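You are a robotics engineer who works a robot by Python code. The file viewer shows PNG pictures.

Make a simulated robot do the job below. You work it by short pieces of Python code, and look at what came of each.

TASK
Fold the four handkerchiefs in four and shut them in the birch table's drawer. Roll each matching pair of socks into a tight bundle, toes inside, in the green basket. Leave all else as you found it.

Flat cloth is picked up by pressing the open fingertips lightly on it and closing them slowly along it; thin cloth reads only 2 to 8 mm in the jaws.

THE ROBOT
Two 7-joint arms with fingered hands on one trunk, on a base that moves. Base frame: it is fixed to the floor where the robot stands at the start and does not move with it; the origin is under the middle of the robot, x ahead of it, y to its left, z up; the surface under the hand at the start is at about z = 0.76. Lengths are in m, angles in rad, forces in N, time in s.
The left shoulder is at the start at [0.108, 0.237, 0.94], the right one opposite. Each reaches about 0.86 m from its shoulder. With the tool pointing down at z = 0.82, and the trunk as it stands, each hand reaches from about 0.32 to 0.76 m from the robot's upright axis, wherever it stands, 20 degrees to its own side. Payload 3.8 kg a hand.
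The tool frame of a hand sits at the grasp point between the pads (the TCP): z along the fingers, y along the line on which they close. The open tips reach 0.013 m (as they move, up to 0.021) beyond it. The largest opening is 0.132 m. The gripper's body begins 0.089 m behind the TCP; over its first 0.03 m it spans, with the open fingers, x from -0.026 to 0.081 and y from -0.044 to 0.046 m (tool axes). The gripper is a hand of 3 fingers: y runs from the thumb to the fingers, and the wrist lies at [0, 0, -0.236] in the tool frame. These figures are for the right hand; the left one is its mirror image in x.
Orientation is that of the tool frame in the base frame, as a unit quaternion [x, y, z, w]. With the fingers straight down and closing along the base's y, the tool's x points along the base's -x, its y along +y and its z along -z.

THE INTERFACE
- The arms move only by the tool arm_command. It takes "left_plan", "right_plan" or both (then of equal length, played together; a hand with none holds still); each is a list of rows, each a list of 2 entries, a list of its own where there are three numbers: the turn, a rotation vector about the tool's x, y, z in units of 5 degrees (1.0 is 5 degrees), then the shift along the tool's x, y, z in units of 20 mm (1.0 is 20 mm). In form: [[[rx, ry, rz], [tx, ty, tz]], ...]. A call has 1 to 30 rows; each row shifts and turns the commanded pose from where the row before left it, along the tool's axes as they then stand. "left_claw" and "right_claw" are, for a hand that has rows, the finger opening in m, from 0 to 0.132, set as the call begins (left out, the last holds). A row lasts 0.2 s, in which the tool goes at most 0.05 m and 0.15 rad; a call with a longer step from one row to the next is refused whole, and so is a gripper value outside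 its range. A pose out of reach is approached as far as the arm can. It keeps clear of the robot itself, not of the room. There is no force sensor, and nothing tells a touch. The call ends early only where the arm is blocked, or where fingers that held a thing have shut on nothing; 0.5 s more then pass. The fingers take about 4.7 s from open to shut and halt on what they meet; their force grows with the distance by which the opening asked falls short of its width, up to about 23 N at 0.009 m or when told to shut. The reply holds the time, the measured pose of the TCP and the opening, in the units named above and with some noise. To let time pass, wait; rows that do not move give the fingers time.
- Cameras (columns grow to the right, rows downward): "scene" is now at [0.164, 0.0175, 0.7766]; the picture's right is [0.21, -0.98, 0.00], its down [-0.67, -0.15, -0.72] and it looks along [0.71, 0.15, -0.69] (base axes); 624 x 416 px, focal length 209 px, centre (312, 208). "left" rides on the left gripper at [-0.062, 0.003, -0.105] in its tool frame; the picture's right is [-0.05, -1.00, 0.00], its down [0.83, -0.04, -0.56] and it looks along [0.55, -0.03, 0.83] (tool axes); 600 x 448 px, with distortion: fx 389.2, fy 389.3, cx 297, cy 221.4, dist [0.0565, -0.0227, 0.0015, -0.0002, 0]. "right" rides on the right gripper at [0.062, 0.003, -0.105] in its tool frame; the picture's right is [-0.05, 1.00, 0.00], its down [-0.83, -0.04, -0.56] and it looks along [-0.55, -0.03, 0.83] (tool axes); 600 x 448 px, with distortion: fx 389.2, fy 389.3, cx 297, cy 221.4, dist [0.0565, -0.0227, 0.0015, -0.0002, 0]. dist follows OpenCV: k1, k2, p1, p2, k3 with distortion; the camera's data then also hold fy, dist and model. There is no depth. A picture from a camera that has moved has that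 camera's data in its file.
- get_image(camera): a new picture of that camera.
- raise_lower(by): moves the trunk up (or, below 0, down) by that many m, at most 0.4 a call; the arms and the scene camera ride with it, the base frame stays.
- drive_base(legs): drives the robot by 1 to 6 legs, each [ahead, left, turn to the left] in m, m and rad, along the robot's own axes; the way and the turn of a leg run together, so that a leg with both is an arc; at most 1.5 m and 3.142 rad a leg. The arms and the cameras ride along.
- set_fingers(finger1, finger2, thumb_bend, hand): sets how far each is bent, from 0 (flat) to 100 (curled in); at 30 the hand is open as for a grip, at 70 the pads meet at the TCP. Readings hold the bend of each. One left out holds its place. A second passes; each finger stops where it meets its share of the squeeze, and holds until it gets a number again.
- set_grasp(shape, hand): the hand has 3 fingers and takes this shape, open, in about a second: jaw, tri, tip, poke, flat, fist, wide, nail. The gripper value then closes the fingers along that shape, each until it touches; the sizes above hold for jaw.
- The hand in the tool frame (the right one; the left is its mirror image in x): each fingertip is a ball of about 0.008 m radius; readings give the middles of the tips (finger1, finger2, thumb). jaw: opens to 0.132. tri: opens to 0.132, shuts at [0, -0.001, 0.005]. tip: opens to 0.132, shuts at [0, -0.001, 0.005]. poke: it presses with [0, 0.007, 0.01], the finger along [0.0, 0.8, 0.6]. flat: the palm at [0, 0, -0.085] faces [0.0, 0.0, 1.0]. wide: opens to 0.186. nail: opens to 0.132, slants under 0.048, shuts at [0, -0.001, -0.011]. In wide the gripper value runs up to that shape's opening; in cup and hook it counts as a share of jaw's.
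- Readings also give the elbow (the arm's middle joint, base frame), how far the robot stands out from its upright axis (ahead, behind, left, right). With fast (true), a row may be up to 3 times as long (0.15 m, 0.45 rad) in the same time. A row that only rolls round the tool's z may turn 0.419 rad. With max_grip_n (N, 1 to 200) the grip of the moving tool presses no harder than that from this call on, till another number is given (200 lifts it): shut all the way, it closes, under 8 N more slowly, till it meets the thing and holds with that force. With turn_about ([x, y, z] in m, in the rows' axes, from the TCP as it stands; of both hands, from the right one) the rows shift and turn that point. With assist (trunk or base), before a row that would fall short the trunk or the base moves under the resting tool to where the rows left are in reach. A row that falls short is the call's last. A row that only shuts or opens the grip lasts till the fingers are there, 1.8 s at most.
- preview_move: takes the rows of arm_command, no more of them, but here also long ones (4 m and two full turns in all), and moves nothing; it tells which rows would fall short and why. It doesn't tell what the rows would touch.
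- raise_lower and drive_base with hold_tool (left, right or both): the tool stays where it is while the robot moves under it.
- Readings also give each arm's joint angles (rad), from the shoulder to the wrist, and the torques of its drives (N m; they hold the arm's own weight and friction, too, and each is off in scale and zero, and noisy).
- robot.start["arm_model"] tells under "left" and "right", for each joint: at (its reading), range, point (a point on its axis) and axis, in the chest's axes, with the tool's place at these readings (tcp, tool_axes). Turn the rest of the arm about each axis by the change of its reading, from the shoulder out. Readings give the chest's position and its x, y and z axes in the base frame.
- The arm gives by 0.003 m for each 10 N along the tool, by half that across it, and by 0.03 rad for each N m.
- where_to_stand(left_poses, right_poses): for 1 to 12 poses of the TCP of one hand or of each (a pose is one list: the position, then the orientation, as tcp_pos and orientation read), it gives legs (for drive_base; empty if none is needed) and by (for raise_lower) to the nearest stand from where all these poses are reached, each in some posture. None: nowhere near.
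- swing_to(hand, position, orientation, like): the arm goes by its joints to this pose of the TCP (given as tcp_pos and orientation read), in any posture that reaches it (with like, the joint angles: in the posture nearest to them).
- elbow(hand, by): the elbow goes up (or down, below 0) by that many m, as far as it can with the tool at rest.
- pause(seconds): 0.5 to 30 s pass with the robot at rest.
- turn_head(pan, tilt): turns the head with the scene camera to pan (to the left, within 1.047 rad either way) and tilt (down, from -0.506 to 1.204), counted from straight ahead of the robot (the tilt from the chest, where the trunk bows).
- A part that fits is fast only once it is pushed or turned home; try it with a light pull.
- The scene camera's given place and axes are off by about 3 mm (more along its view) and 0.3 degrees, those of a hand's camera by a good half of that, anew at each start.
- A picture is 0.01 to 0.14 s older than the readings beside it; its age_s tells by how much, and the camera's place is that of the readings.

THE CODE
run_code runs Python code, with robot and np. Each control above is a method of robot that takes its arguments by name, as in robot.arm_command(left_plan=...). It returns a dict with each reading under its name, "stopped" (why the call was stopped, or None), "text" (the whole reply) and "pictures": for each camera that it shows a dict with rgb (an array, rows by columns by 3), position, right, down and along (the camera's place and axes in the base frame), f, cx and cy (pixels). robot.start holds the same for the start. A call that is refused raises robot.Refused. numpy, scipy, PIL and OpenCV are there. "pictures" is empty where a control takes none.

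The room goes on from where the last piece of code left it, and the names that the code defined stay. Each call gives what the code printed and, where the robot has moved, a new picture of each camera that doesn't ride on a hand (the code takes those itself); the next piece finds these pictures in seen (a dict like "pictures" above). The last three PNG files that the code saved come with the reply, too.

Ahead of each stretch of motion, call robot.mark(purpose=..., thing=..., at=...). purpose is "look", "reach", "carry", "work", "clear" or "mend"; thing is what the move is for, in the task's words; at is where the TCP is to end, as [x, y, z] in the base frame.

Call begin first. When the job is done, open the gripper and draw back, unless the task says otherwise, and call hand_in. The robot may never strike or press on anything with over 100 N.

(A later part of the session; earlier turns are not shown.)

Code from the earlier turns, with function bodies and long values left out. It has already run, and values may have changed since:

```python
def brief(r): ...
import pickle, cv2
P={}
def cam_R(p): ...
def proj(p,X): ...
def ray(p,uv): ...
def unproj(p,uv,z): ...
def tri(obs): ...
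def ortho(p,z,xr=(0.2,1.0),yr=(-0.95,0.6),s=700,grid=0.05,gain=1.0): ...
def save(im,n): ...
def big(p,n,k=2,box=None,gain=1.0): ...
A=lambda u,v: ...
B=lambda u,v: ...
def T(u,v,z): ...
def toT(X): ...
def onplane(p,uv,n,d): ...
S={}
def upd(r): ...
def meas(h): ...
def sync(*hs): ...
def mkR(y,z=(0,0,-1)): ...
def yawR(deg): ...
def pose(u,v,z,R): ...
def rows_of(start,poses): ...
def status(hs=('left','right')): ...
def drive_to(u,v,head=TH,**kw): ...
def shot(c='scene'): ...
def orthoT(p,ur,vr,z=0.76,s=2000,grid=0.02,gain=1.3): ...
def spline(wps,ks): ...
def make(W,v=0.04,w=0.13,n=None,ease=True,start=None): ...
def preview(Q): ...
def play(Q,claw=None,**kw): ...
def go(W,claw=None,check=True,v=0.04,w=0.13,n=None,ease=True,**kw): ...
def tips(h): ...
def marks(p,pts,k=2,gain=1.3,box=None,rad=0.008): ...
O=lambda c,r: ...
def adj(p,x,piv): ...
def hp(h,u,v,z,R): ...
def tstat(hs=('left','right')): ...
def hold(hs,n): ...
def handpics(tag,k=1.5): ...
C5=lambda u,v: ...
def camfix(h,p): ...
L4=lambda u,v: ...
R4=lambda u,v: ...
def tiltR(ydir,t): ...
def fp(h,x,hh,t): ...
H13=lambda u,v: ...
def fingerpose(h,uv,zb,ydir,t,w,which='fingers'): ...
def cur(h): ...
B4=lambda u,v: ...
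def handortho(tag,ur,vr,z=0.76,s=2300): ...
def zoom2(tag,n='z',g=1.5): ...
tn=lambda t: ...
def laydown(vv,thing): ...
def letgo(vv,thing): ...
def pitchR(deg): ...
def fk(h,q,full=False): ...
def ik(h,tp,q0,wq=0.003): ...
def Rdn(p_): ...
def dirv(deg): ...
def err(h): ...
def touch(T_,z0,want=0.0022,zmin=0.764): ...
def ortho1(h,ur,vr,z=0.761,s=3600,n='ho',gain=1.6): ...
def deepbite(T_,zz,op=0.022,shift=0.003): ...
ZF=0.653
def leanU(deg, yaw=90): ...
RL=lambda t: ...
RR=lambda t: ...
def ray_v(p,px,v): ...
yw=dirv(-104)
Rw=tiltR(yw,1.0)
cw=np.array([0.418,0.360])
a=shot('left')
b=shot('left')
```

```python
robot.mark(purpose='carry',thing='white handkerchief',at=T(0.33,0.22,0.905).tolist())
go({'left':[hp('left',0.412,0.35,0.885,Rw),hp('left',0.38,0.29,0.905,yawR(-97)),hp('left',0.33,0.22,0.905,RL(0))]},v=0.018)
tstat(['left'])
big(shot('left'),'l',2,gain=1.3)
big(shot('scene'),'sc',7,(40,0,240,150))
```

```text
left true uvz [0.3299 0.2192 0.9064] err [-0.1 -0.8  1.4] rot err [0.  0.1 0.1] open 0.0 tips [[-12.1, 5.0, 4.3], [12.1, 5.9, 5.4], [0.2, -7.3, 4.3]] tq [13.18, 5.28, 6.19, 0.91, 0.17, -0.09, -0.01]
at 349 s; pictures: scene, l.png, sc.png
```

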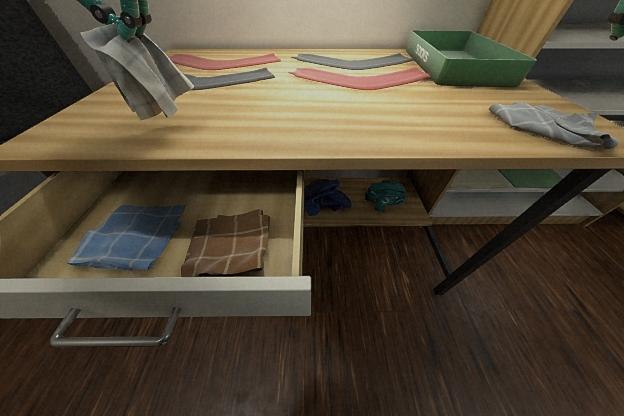

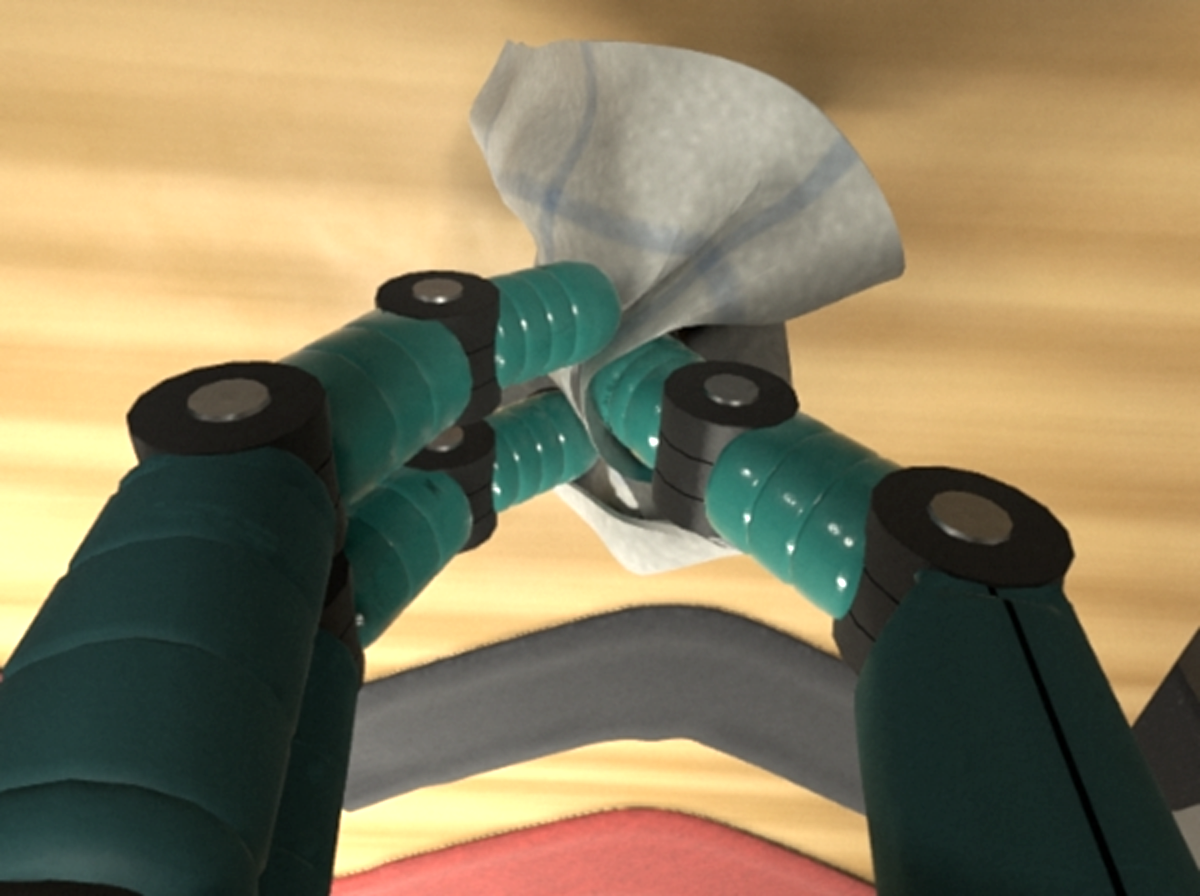

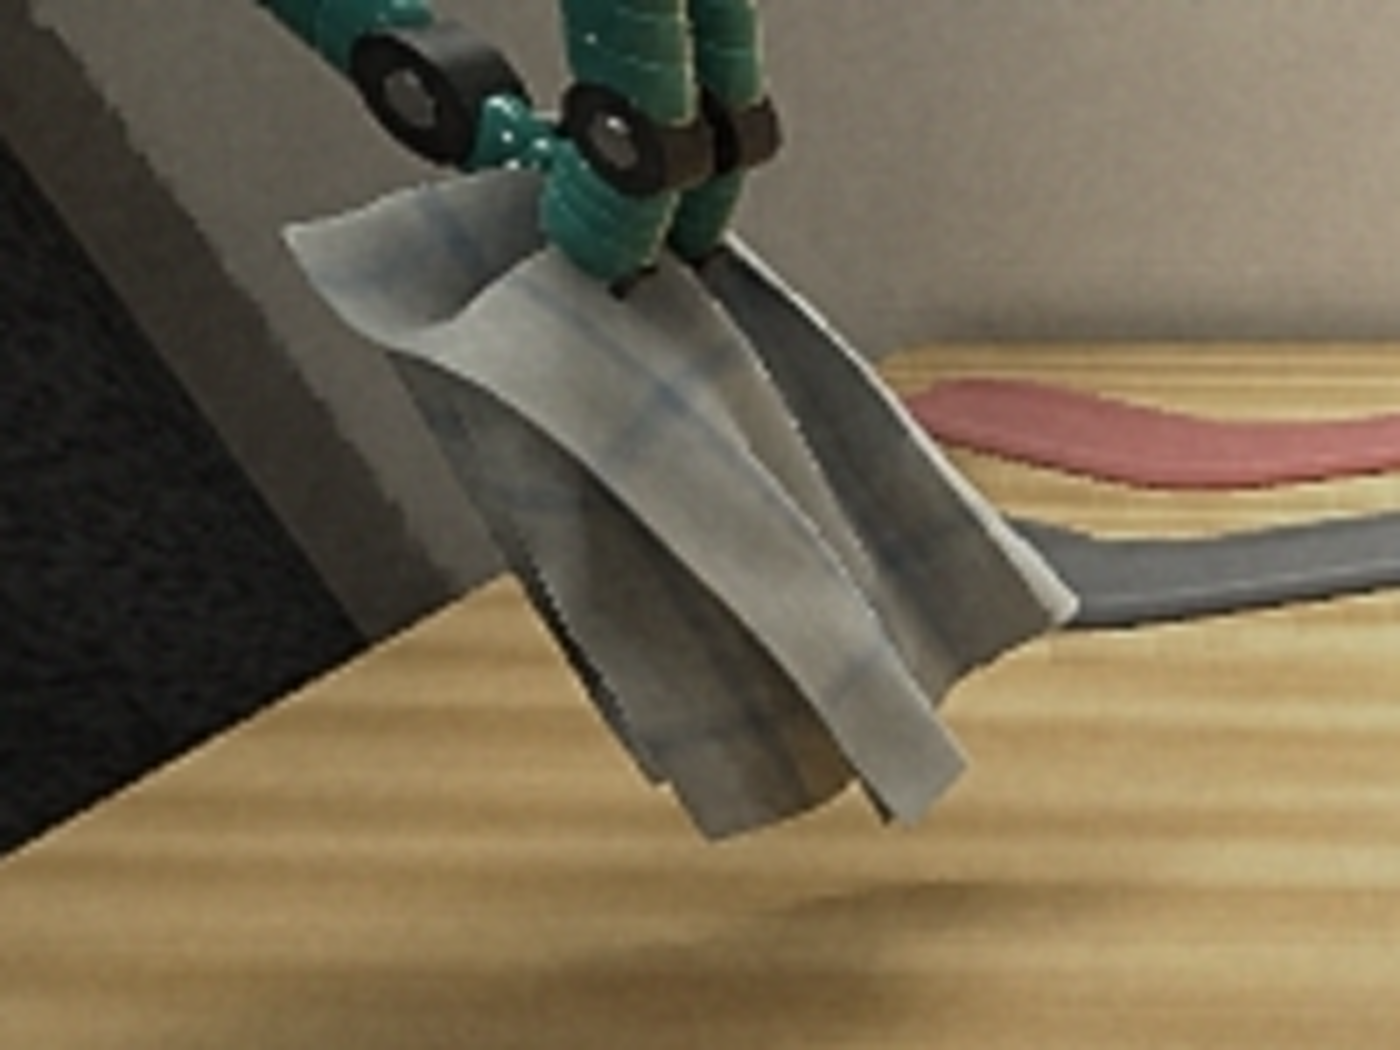

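```python
robot.mark(purpose='carry',thing='white handkerchief',at=T(0.155,0.065,0.805).tolist())
go({'left':[hp('left',0.24,0.14,0.91,RL(0)),hp('left',0.165,0.08,0.89,RL(0)),hp('left',0.157,0.066,0.805,RL(0))]},v=0.022)
tstat(['left'])
pl=camfix('left',shot('left'));big(pl,'l',2,gain=1.3)
p=shot('scene');big(p,'sc',5,(140,110,360,320),1.3)
```

```text
left true uvz [0.1576 0.0654 0.8051] err [ 0.6 -0.6  0.1] rot err [-0.2  0.2  0.2] open 0.0 tips [[-12.1, 5.0, 4.3], [12.1, 5.9, 5.4], [0.2, -7.3, 4.3]] tq [11.12, 3.38, 5.2, 2.49, 0.03, 0.04, 0.1]
at 353 s; pictures: scene, l.png, sc.png
```

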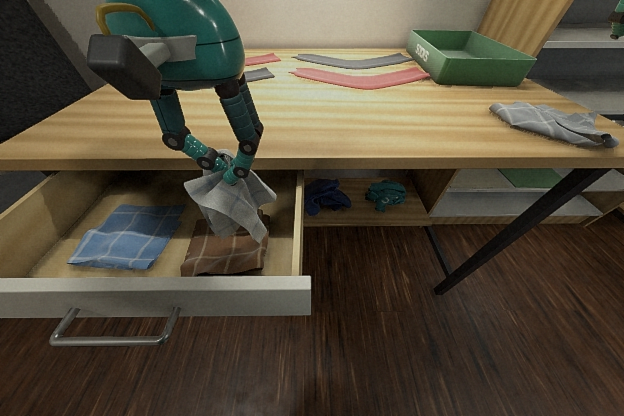

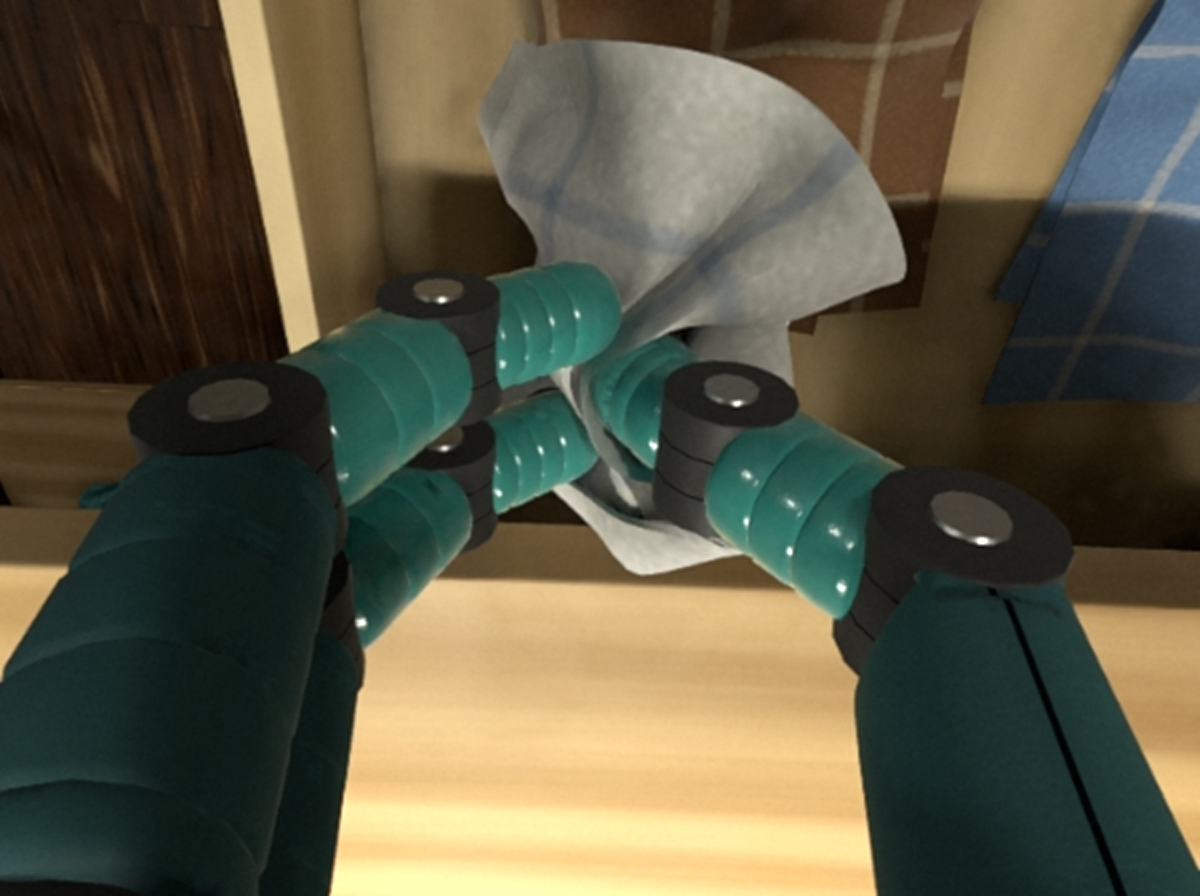

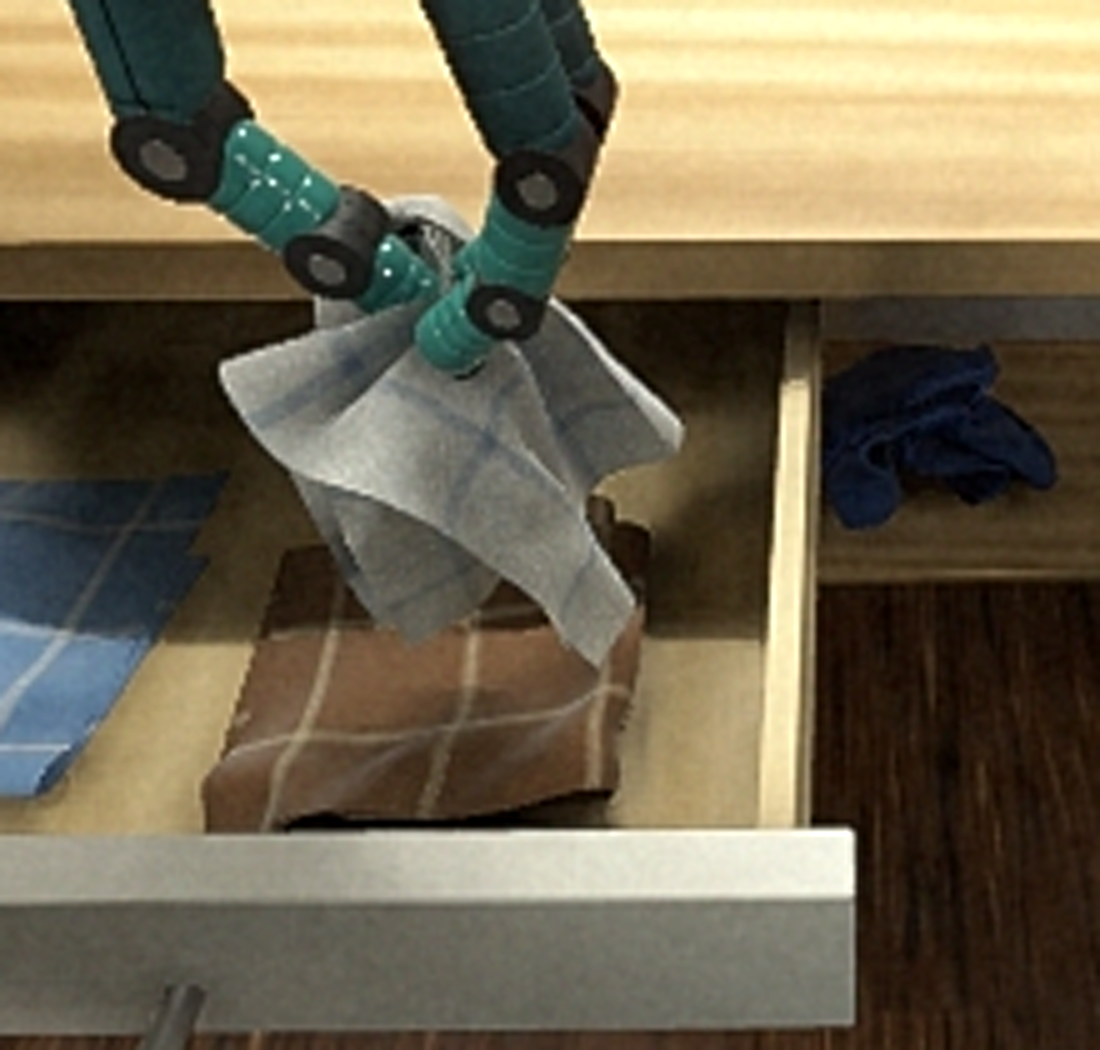

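```python
robot.mark(purpose='carry',thing='white handkerchief',at=T(0.16,0.19,ZF+0.024).tolist())
lay=[hp('left',0.157,0.056,0.778,RL(-12)),hp('left',0.157,0.064,0.752,RL(-18)),hp('left',0.158,0.10,0.732,RL(-21)),hp('left',0.159,0.14,0.713,RL(-23)),hp('left',0.16,0.172,0.694,RL(-25)),hp('left',0.16,0.19,0.678,RL(-26))]
go({'left':lay},v=0.015,w=0.08)
tstat(['left'])
pl=camfix('left',shot('left'));big(pl,'l',2,gain=1.5)
p=shot('scene');big(p,'sc',5,(100,130,330,310),1.5)
```

```text
left true uvz [0.1608 0.1895 0.6786] err [ 0.8 -0.5  0.6] rot err [0.3 0.1 0.1] open 0.0 tips [[-12.1, 5.0, 4.3], [12.1, 5.9, 5.4], [0.2, -7.3, 4.3]] tq [7.07, 8.28, 4.89, 3.17, 0.21, 0.21, 0.08]
at 357 s; pictures: scene, l.png, sc.png
```

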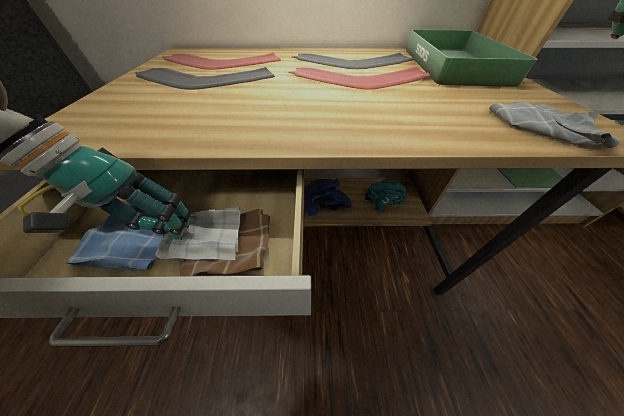

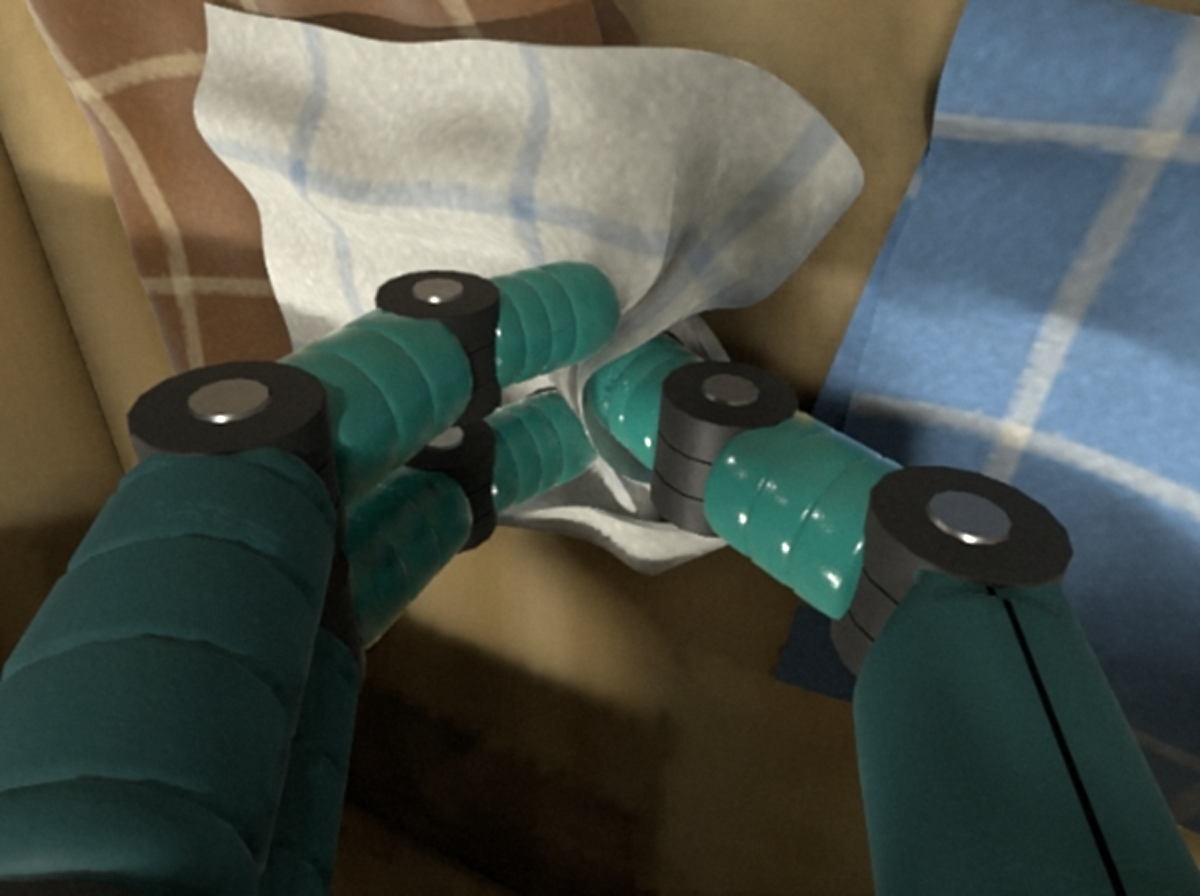

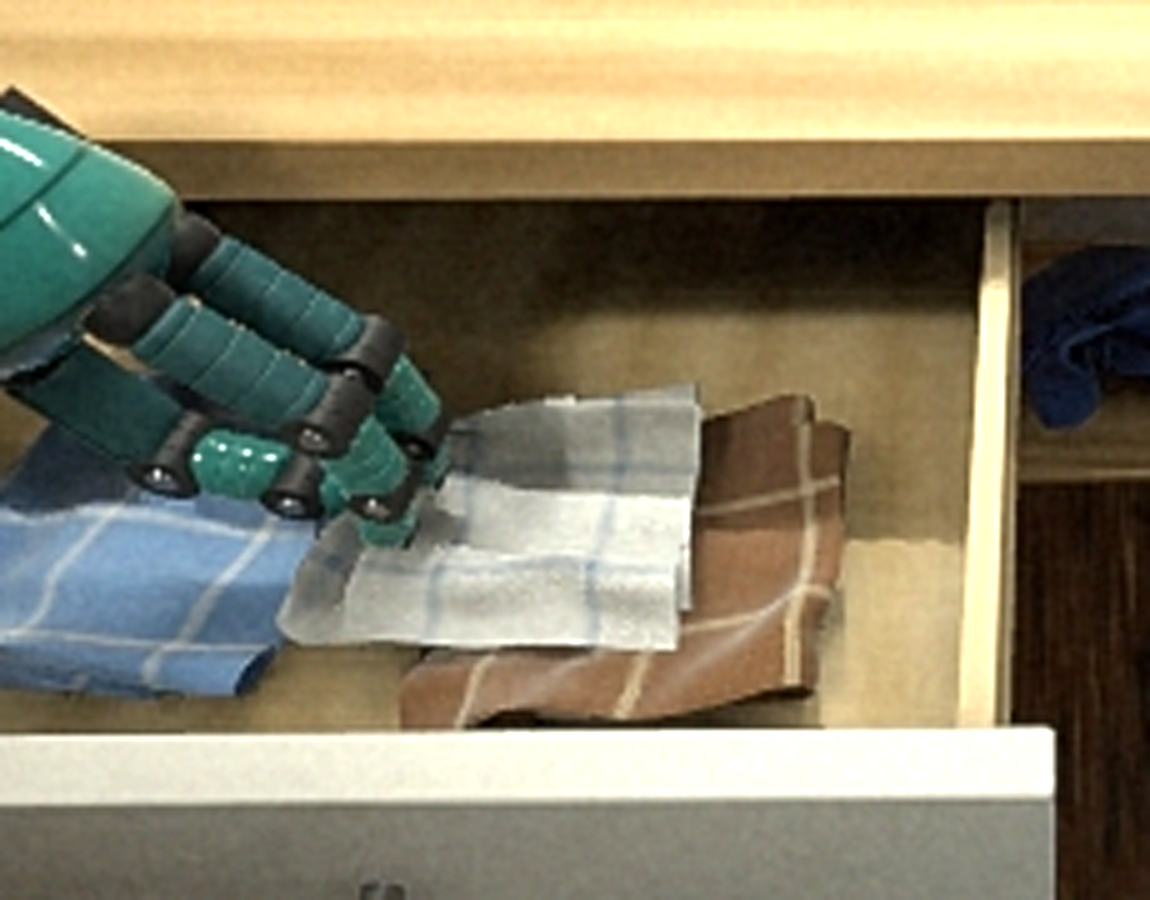

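```python
robot.mark(purpose='clear',thing='white handkerchief',at=T(0.165,0.22,0.82).tolist())
play(make({'left':[hp('left',0.16,0.197,0.674,RL(-14))]},n=3,ease=False),claw={'left':0.015})
play(make({'left':[hp('left',0.16,0.212,0.671,RL(-3)),hp('left',0.16,0.238,0.671,RL(5))]},v=0.012,w=0.07))
play(make({'left':[hp('left',0.16,0.243,0.70,RL(5)),hp('left',0.15,0.22,0.76,RL(2)),hp('left',0.15,0.18,0.83,RL(0))]},v=0.03),claw={'left':0.03})
p=shot('scene');big(p,'sc',5,(50,150,330,310),1.5)
ortho1('left',(0.05,0.28),(0.0,0.38),z=0.652,s=3000,gain=2.0)
```

```text
at 362 s; pictures: scene, sc.png, ho.png
```

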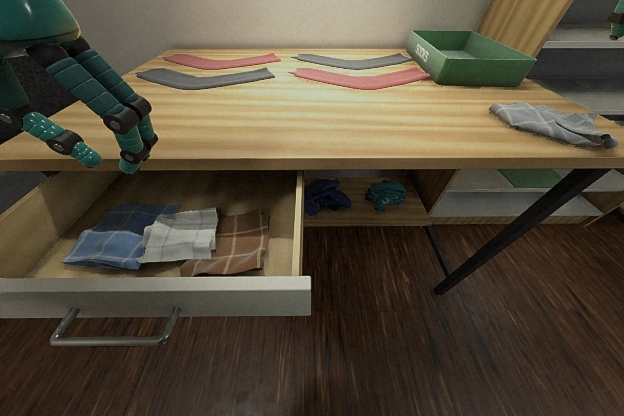

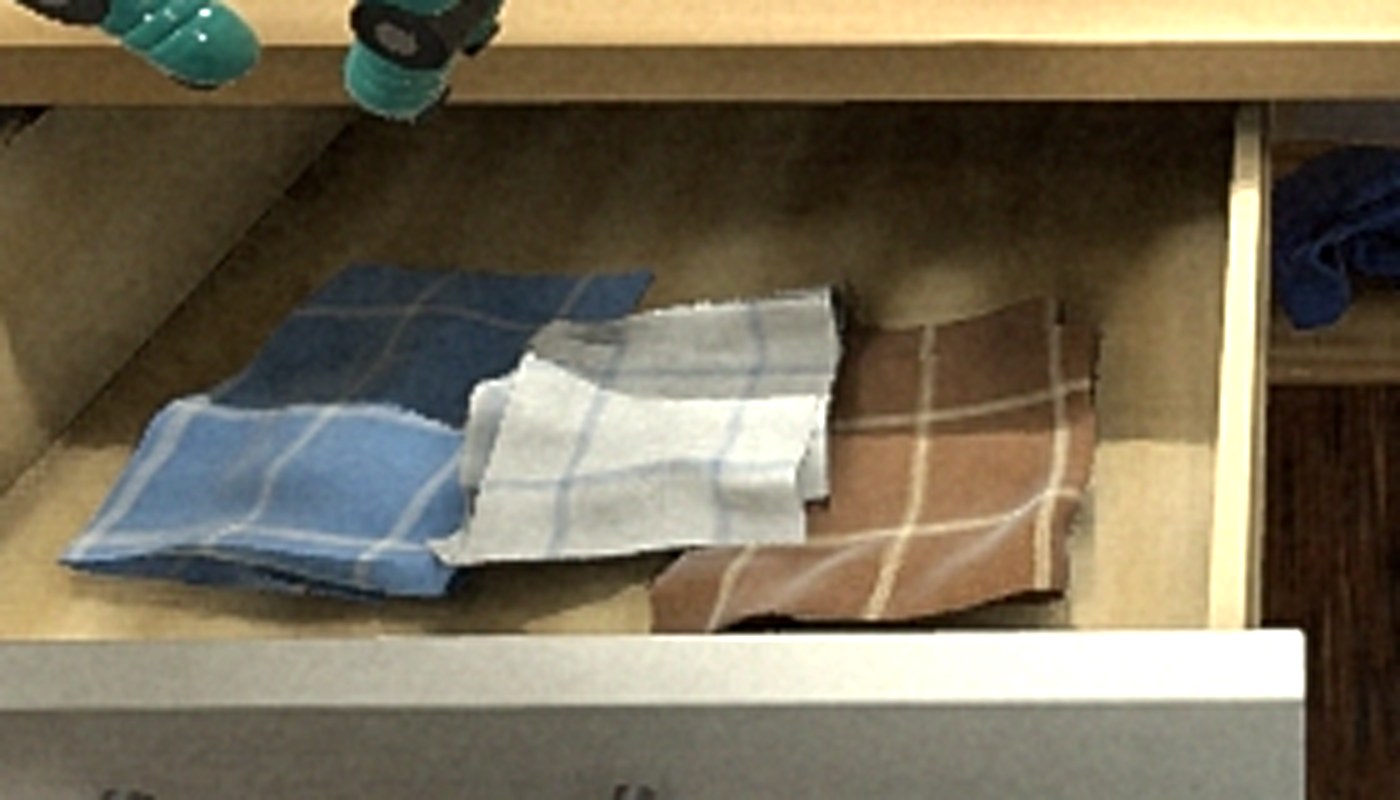

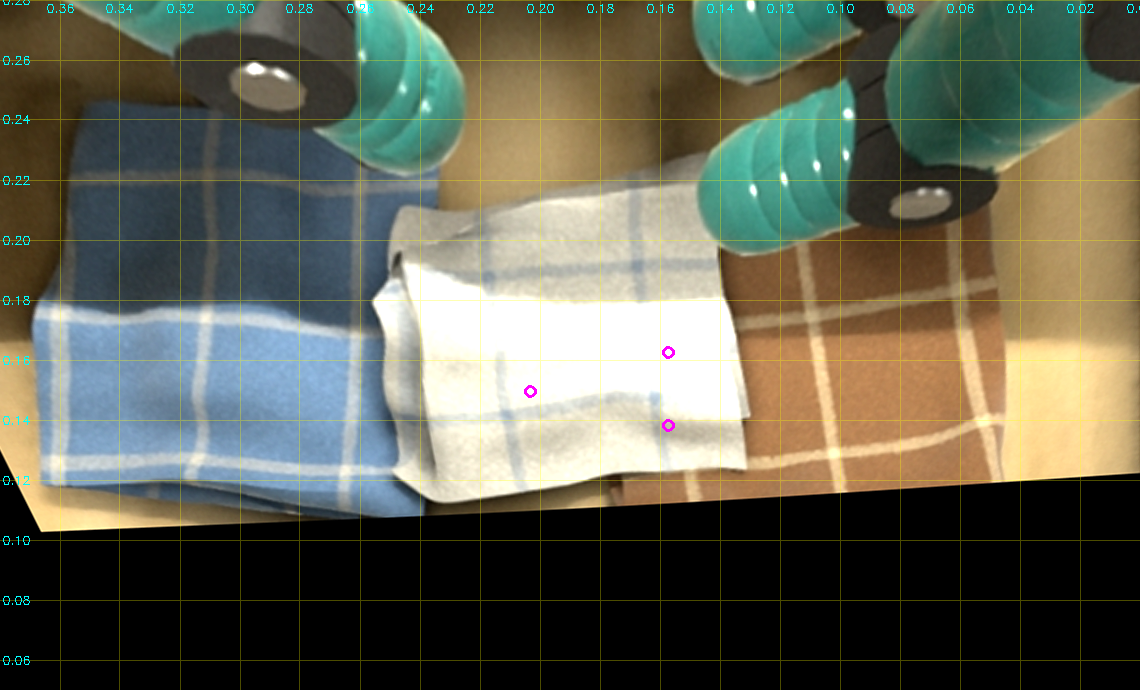

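```python
pl=camfix('left',P['lastleft'])
for sp,ou in[((803,540),(0.1237,0.1313)),((718,462),(0.1467,0.1617)),((572,477),(0.1427,0.2117)),((762,372),(0.1917,0.1673)),((550,560),(0.1165,0.2057)),((528,352),(0.192,0.247)),((270,470),(0.15,0.313)),((905,537),(0.127,0.102))]:
    a=np.array([50+sp[0]/5-0.4,150+sp[1]/5-0.4]);b=proj(pl,T(*ou,0.652))[0]
    X,e=tri([(p,a),(pl,b)]);print(toT(X).round(3),e)
big(p,'sc',8,(470,85,624,165),1.4)
big(P['greytop'],'g',4,(120,0,420,260),1.6)
```

```text
[0.124 0.131 0.653] [array([-0.1,  0.1]), array([-0.1,  0.2])]
[0.145 0.162 0.664] [array([-0.4,  0.4]), array([-0.7,  1.2])]
[0.142 0.21  0.66 ] [array([-0.5,  0.5]), array([-0.9,  1.4])]
[0.191 0.167 0.653] [array([ 0.1, -0.1]), array([ 0.2, -0.3])]
[0.116 0.205 0.657] [array([ 0.2, -0.2]), array([ 0.4, -0.6])]
[0.187 0.243 0.668] [array([-0.6,  0.5]), array([-1.1,  1.4])]
[0.148 0.31  0.659] [array([ 0.7, -0.5]), array([ 1.4, -1.5])]
[0.127 0.101 0.648] [array([ 0. , -0.1]), array([ 0.1, -0.2])]
at 362 s; pictures: sc.png, g.png
```

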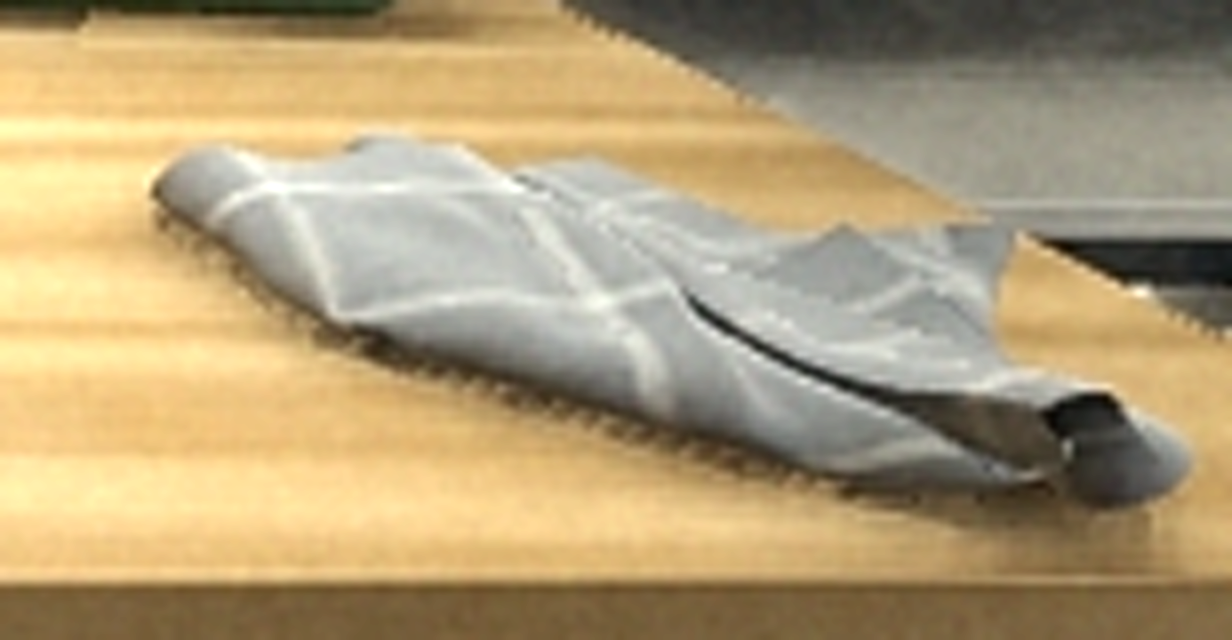

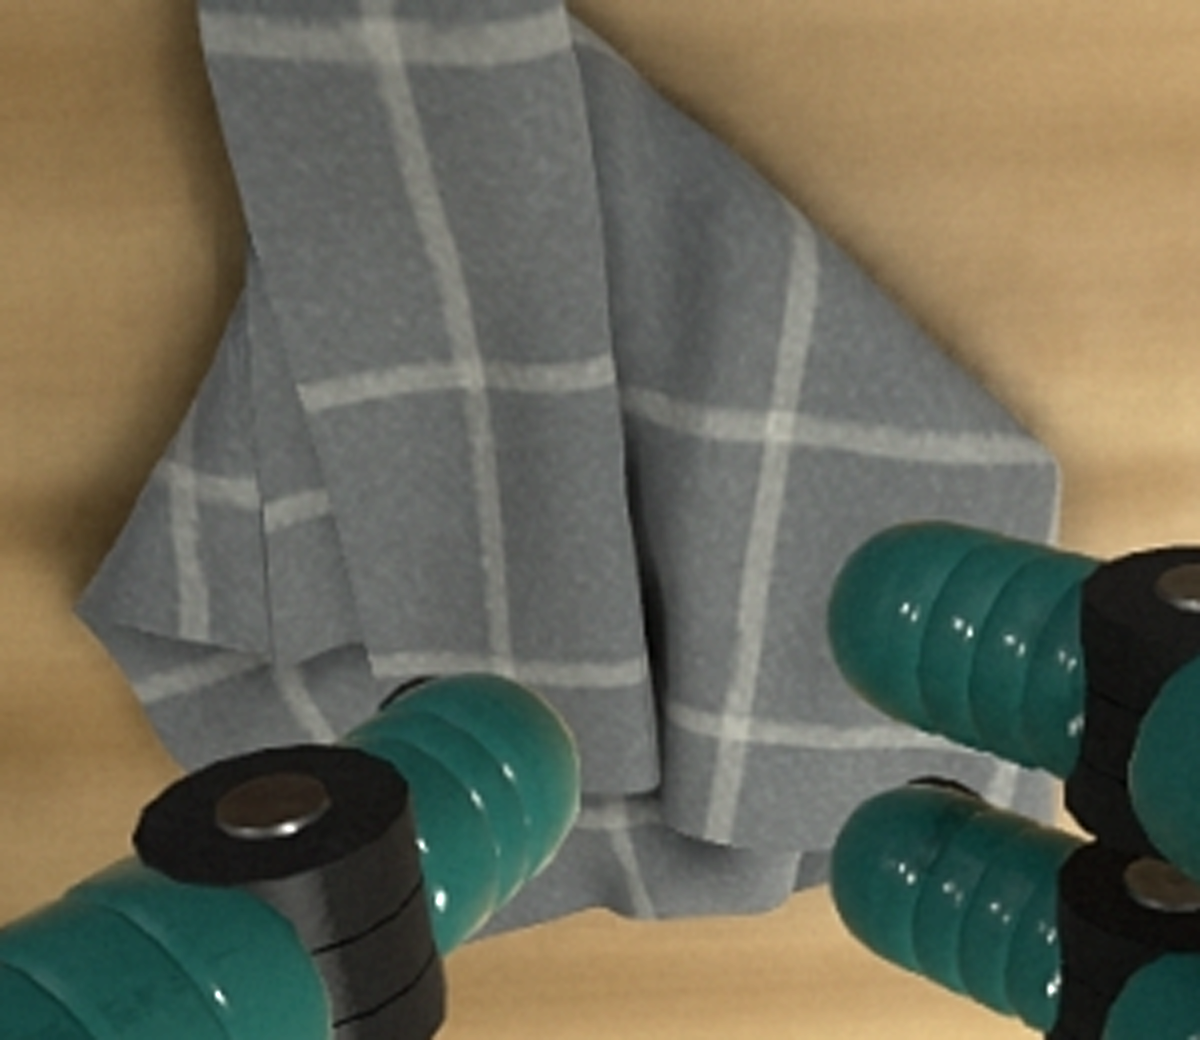

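```python
robot.mark(purpose='mend',thing='grey handkerchief',at=T(0.31,-0.47,0.91).tolist())
r=drive_to(-0.215,-0.42,hold_tool='right')
print(r['stopped'],r['text'][:300])
tstat()
p=shot('scene');big(p,'sc',8,(270,85,440,175),1.4)
pr=camfix('right',shot('right'));big(pr,'g',4,(120,0,420,260),1.6)
```

```text
base uv [-0.218 -0.423  0.   ] head 0.9
None t: 370.2
left_tcp_pos: [0.1105, -0.2327, 0.8273]
left_orientation: [0.997, -0.076, 0.002, -0.002]
left_opening: 0.029
left_shape: jaw
left_bend: [61.0, 61.0, 61.0]
left_fingertips: [[-0.0119, 0.0225, 0.0044], [0.0125, 0.0227, 0.0054], [-0.0005, -0.0235, 0.0039]]
left_joint angles: [1.278, 1.258, -1.
left true uvz [ 0.1492 -0.2089  0.8308] err [0. 0. 0.] rot err [0. 0. 0.] open 0.029 tips [[-11.9, 22.5, 4.4], [12.5, 22.7, 5.4], [-0.5, -23.5, 3.9]] tq [8.92, 5.8, 5.13, 1.71, 0.09, -0.02, 0.04]
right true uvz [ 0.3125 -0.4565  0.9079] err [0. 0. 0.] rot err [0. 0. 0.] open 0.0204 tips [[12.1, 18.1, 5.4], [-12.0, 17.9, 5.4], [0.2, -18.3, 4.3]] tq [15.21, 3.49, 6.61, -1.43, -0.02, -0.07, 0.02]
at 370 s; pictures: scene, sc.png, g.png
```

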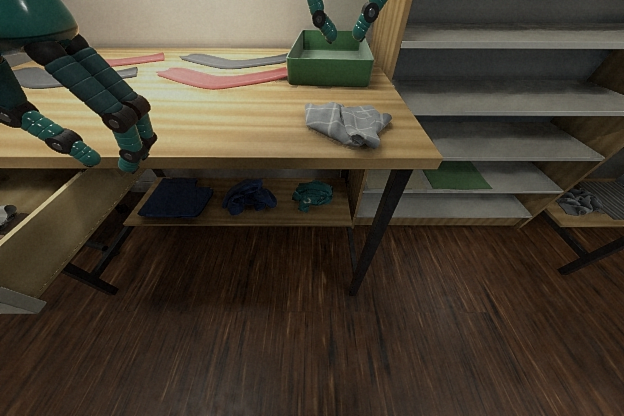

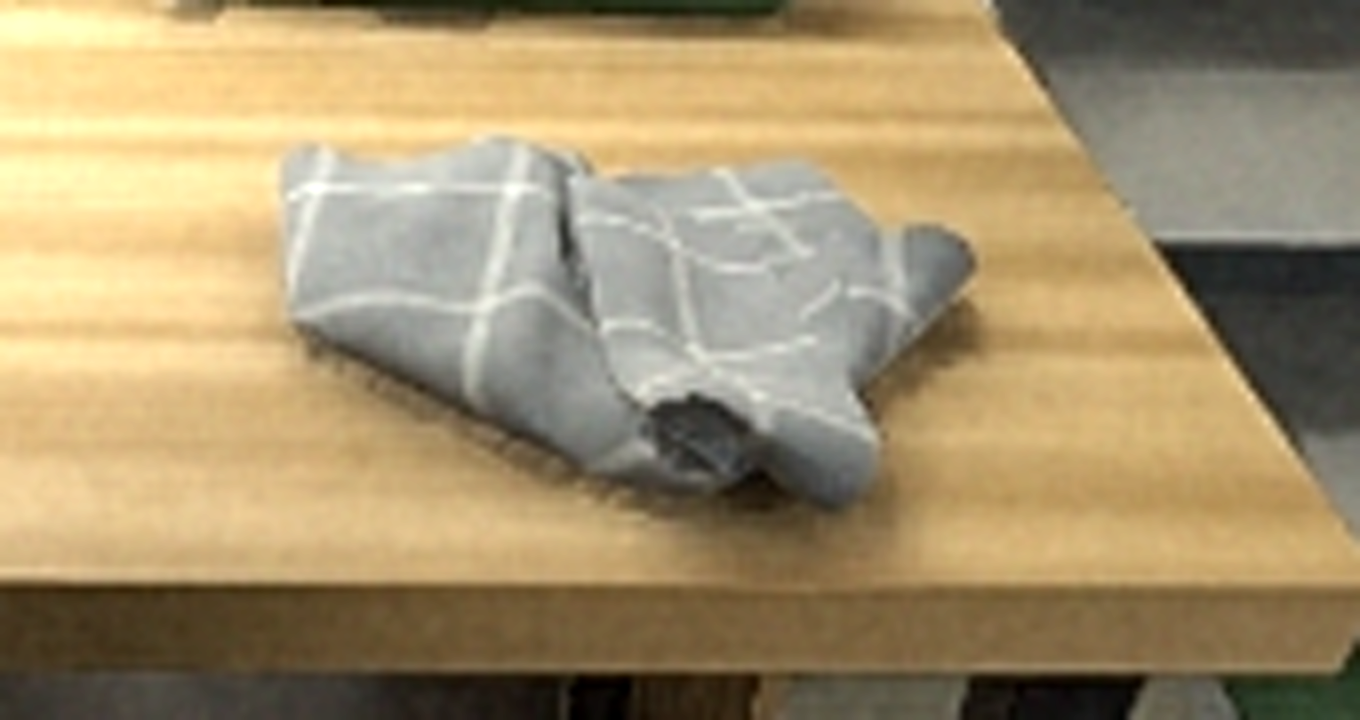

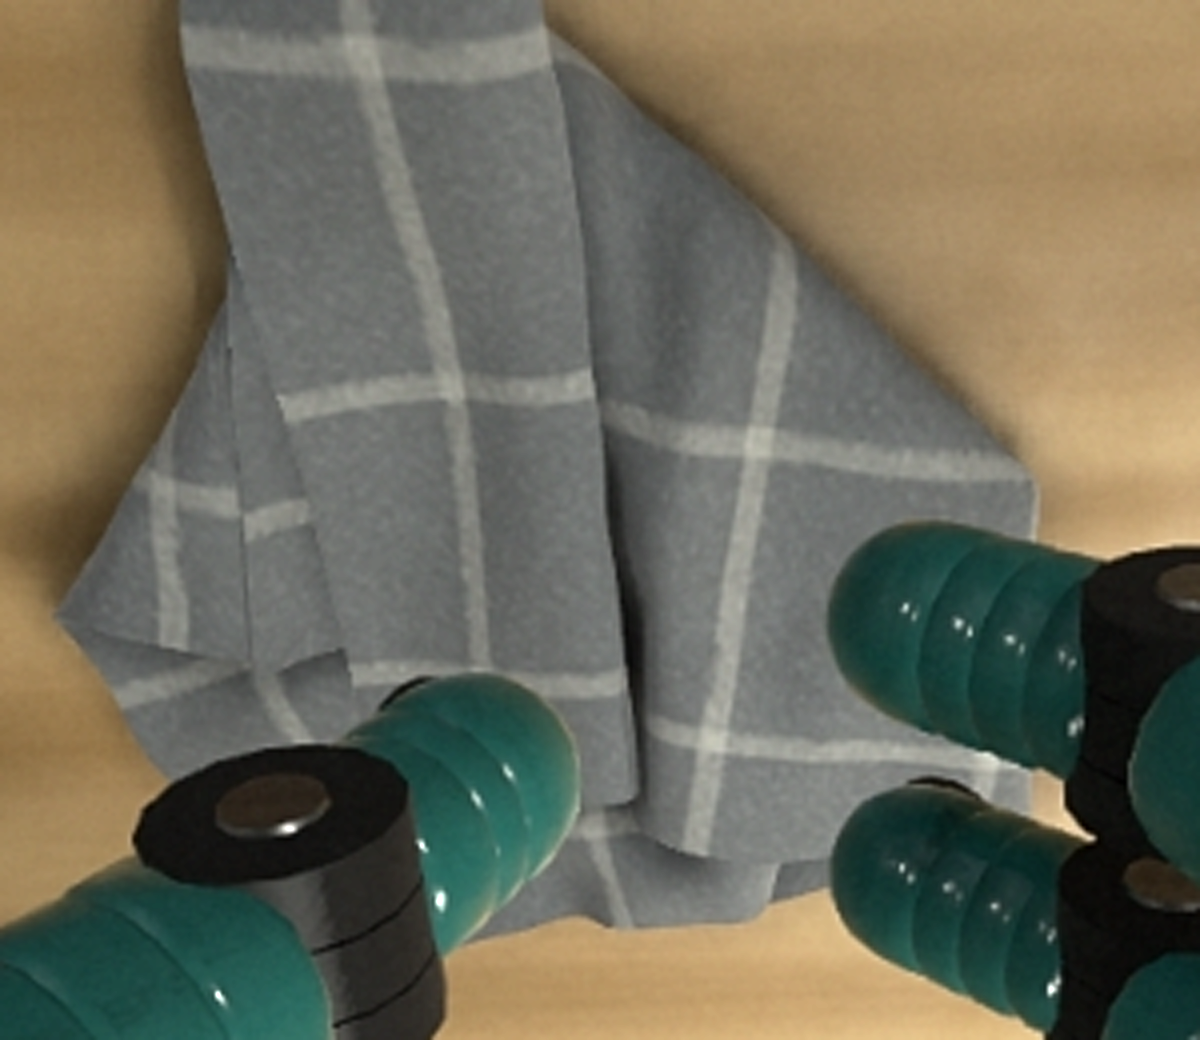

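```python
P['greysc']=p;P['greytop2']=pr
robot.mark(purpose='look',thing='birch table',at=meas('right')[0].tolist())
r=upd(robot.turn_head(pan=-0.75,tilt=0.45))
p2=shot('scene');big(p2,'sc',2.5,gain=1.2)
```

```text
at 372 s; pictures: scene, sc.png
```

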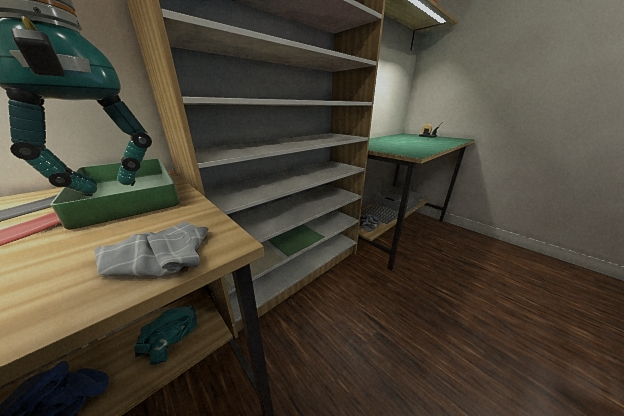

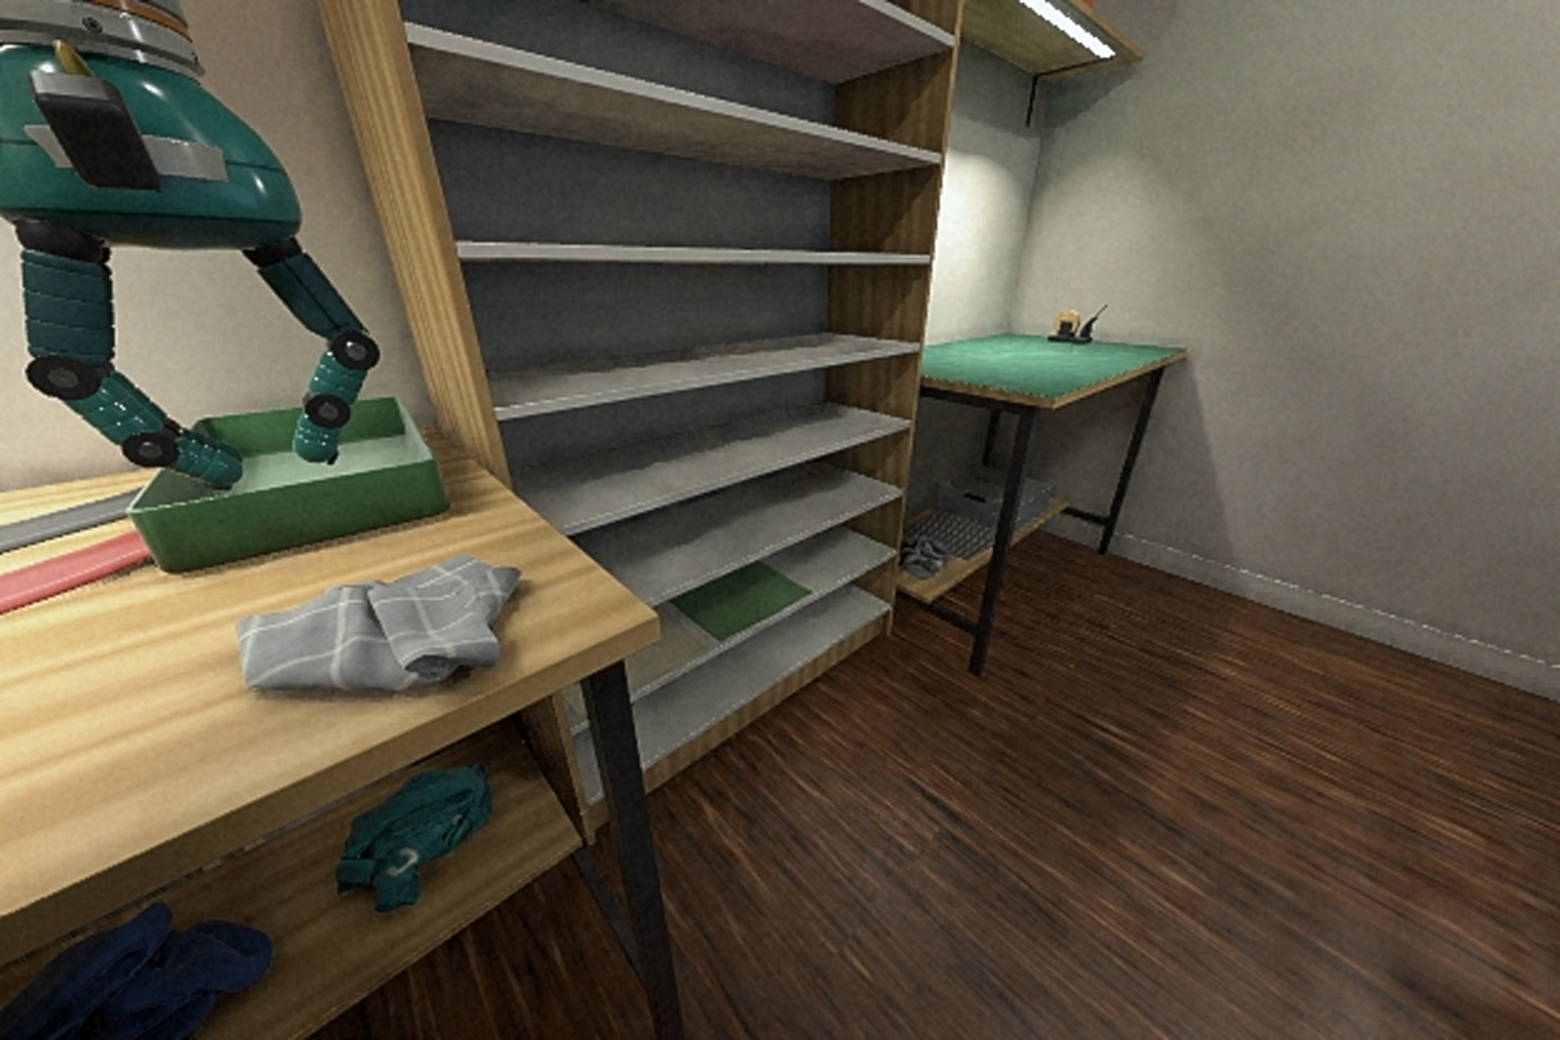

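```python
robot.mark(purpose='look',thing='grey handkerchief',at=meas('right')[0].tolist())
r=upd(robot.turn_head(pan=0.0,tilt=0.6))
p=P['greysc'];pr=P['greytop2']
for n,sp,hq in[('A',(574,178),(638,798)),('A x',(673,240),(481,678)),('A hem1',(582,215),(623,683)),('hem2',(601,325),(592,382)),('c2',(702,357),(455,390)),('B x',(514,188),(712,742)),('B x2',(487,307),(758,443)),('Bx3',(311,189),(988,763)),('Bend',(524,147),(695,850)),('B hem',(550,190),(645,725)),('Lc',(291,320),(1035,480)),('R',(975,258),(57,615))]:
    a=np.array([270+sp[0]/8-0.44,85+sp[1]/8-0.44]);b=np.array([120+hq[0]/4-0.38,hq[1]/4-0.38])
    X,e=tri([(p,a),(pr,b)]);print(n,toT(X).round(3),e)
print(toT(p['position']))
print(S['left_joint angles'],S['right_joint angles'])
print([ (j['range']) for j in robot.start['arm_model']['right']['joints']] if 'joints' in robot.start['arm_model']['right'] else robot.start['arm_model']['right'])
```

```text
A [ 0.389 -0.474  0.776] [array([-0.6, -0. ]), array([-1.6, -0.1])]
A x [ 0.367 -0.499  0.77 ] [array([ 0.2, -0. ]), array([0.7, 0. ])]
A hem1 [ 0.366 -0.475  0.777] [array([-0.3, -0. ]), array([-0.9, -0. ])]
hem2 [ 0.317 -0.475  0.775] [array([-0., -0.]), array([-0.,  0.])]
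c2 [ 0.32  -0.499  0.766] [array([-0.5,  0. ]), array([-1.3, -0.1])]
B x [ 0.377 -0.46   0.778] [array([-0., -0.]), array([-0.,  0.])]
B x2 [ 0.328 -0.451  0.773] [array([-0.2, -0. ]), array([-0.4, -0. ])]
Bx3 [ 0.385 -0.411  0.774] [array([0.3, 0.1]), array([0.8, 0.1])]
Bend [ 0.398 -0.463  0.78 ] [array([ 0., -0.]), array([0.1, 0. ])]
B hem [ 0.373 -0.469  0.78 ] [array([0.7, 0. ]), array([2.1, 0.1])]
Lc [ 0.338 -0.406  0.765] [array([-0.3, -0.1]), array([-0.9, -0.1])]
R [ 0.352 -0.566  0.774] [array([ 0.1, -0. ]), array([0.3, 0. ])]
[-0.03518968 -0.42078809  0.9545    ]
[1.278, 1.258, -1.011, 2.32, 1.375, -1.543, -0.227] [2.044, 0.764, -1.564, 1.511, 1.794, -1.384, -0.426]
{'at': [2.35253, 0.9814, -1.21719, 1.9607, 1.90415, -1.69873, -0.02304], 'range': [[-1.15192, 2.96706], [-0.40143, 2.56563], [-2.56563, 2.56563], [0.03491, 2.51327], [-2.86234, 2.86234], [-2.00713, 2.00713], [-3.00197, 3.00197]], 'point': [[0.02, -0.1739, 0.0], [0.0345, -0.2326, 0.0332], [0.0878, -0.2752, 0.1018], [0.2174, -0.3481, 0.2741], [0.2299, -0.2557, 0.3093], [0.2203, -0.0549, 0.3328], [0.2524, -0.0552, 0.2882]], 'axis': [[0.0, -0.9553, 0.2955], [0.7045, -0.2097, -0.678], [0.5512, -0.44, 0.7089], [-0.8157, -0.1057, 0.5687], [-0.0474, 0.9921, 0.1164], [0.8117, -0.0297, 0.5833], [0.5834, -0.0054, -0.8121]], 'slides': [False, False, False, False, False, False, False], 'tcp': [0.3582, -0.0562, 0.1409], 'tool_axes': [[-0.8121, 0.0067, -0.5835], [0.0086, 1.0, -0.0005], [0.5834, -0.0054, -0.8121]]}
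at 373 s; pictures: scene
```

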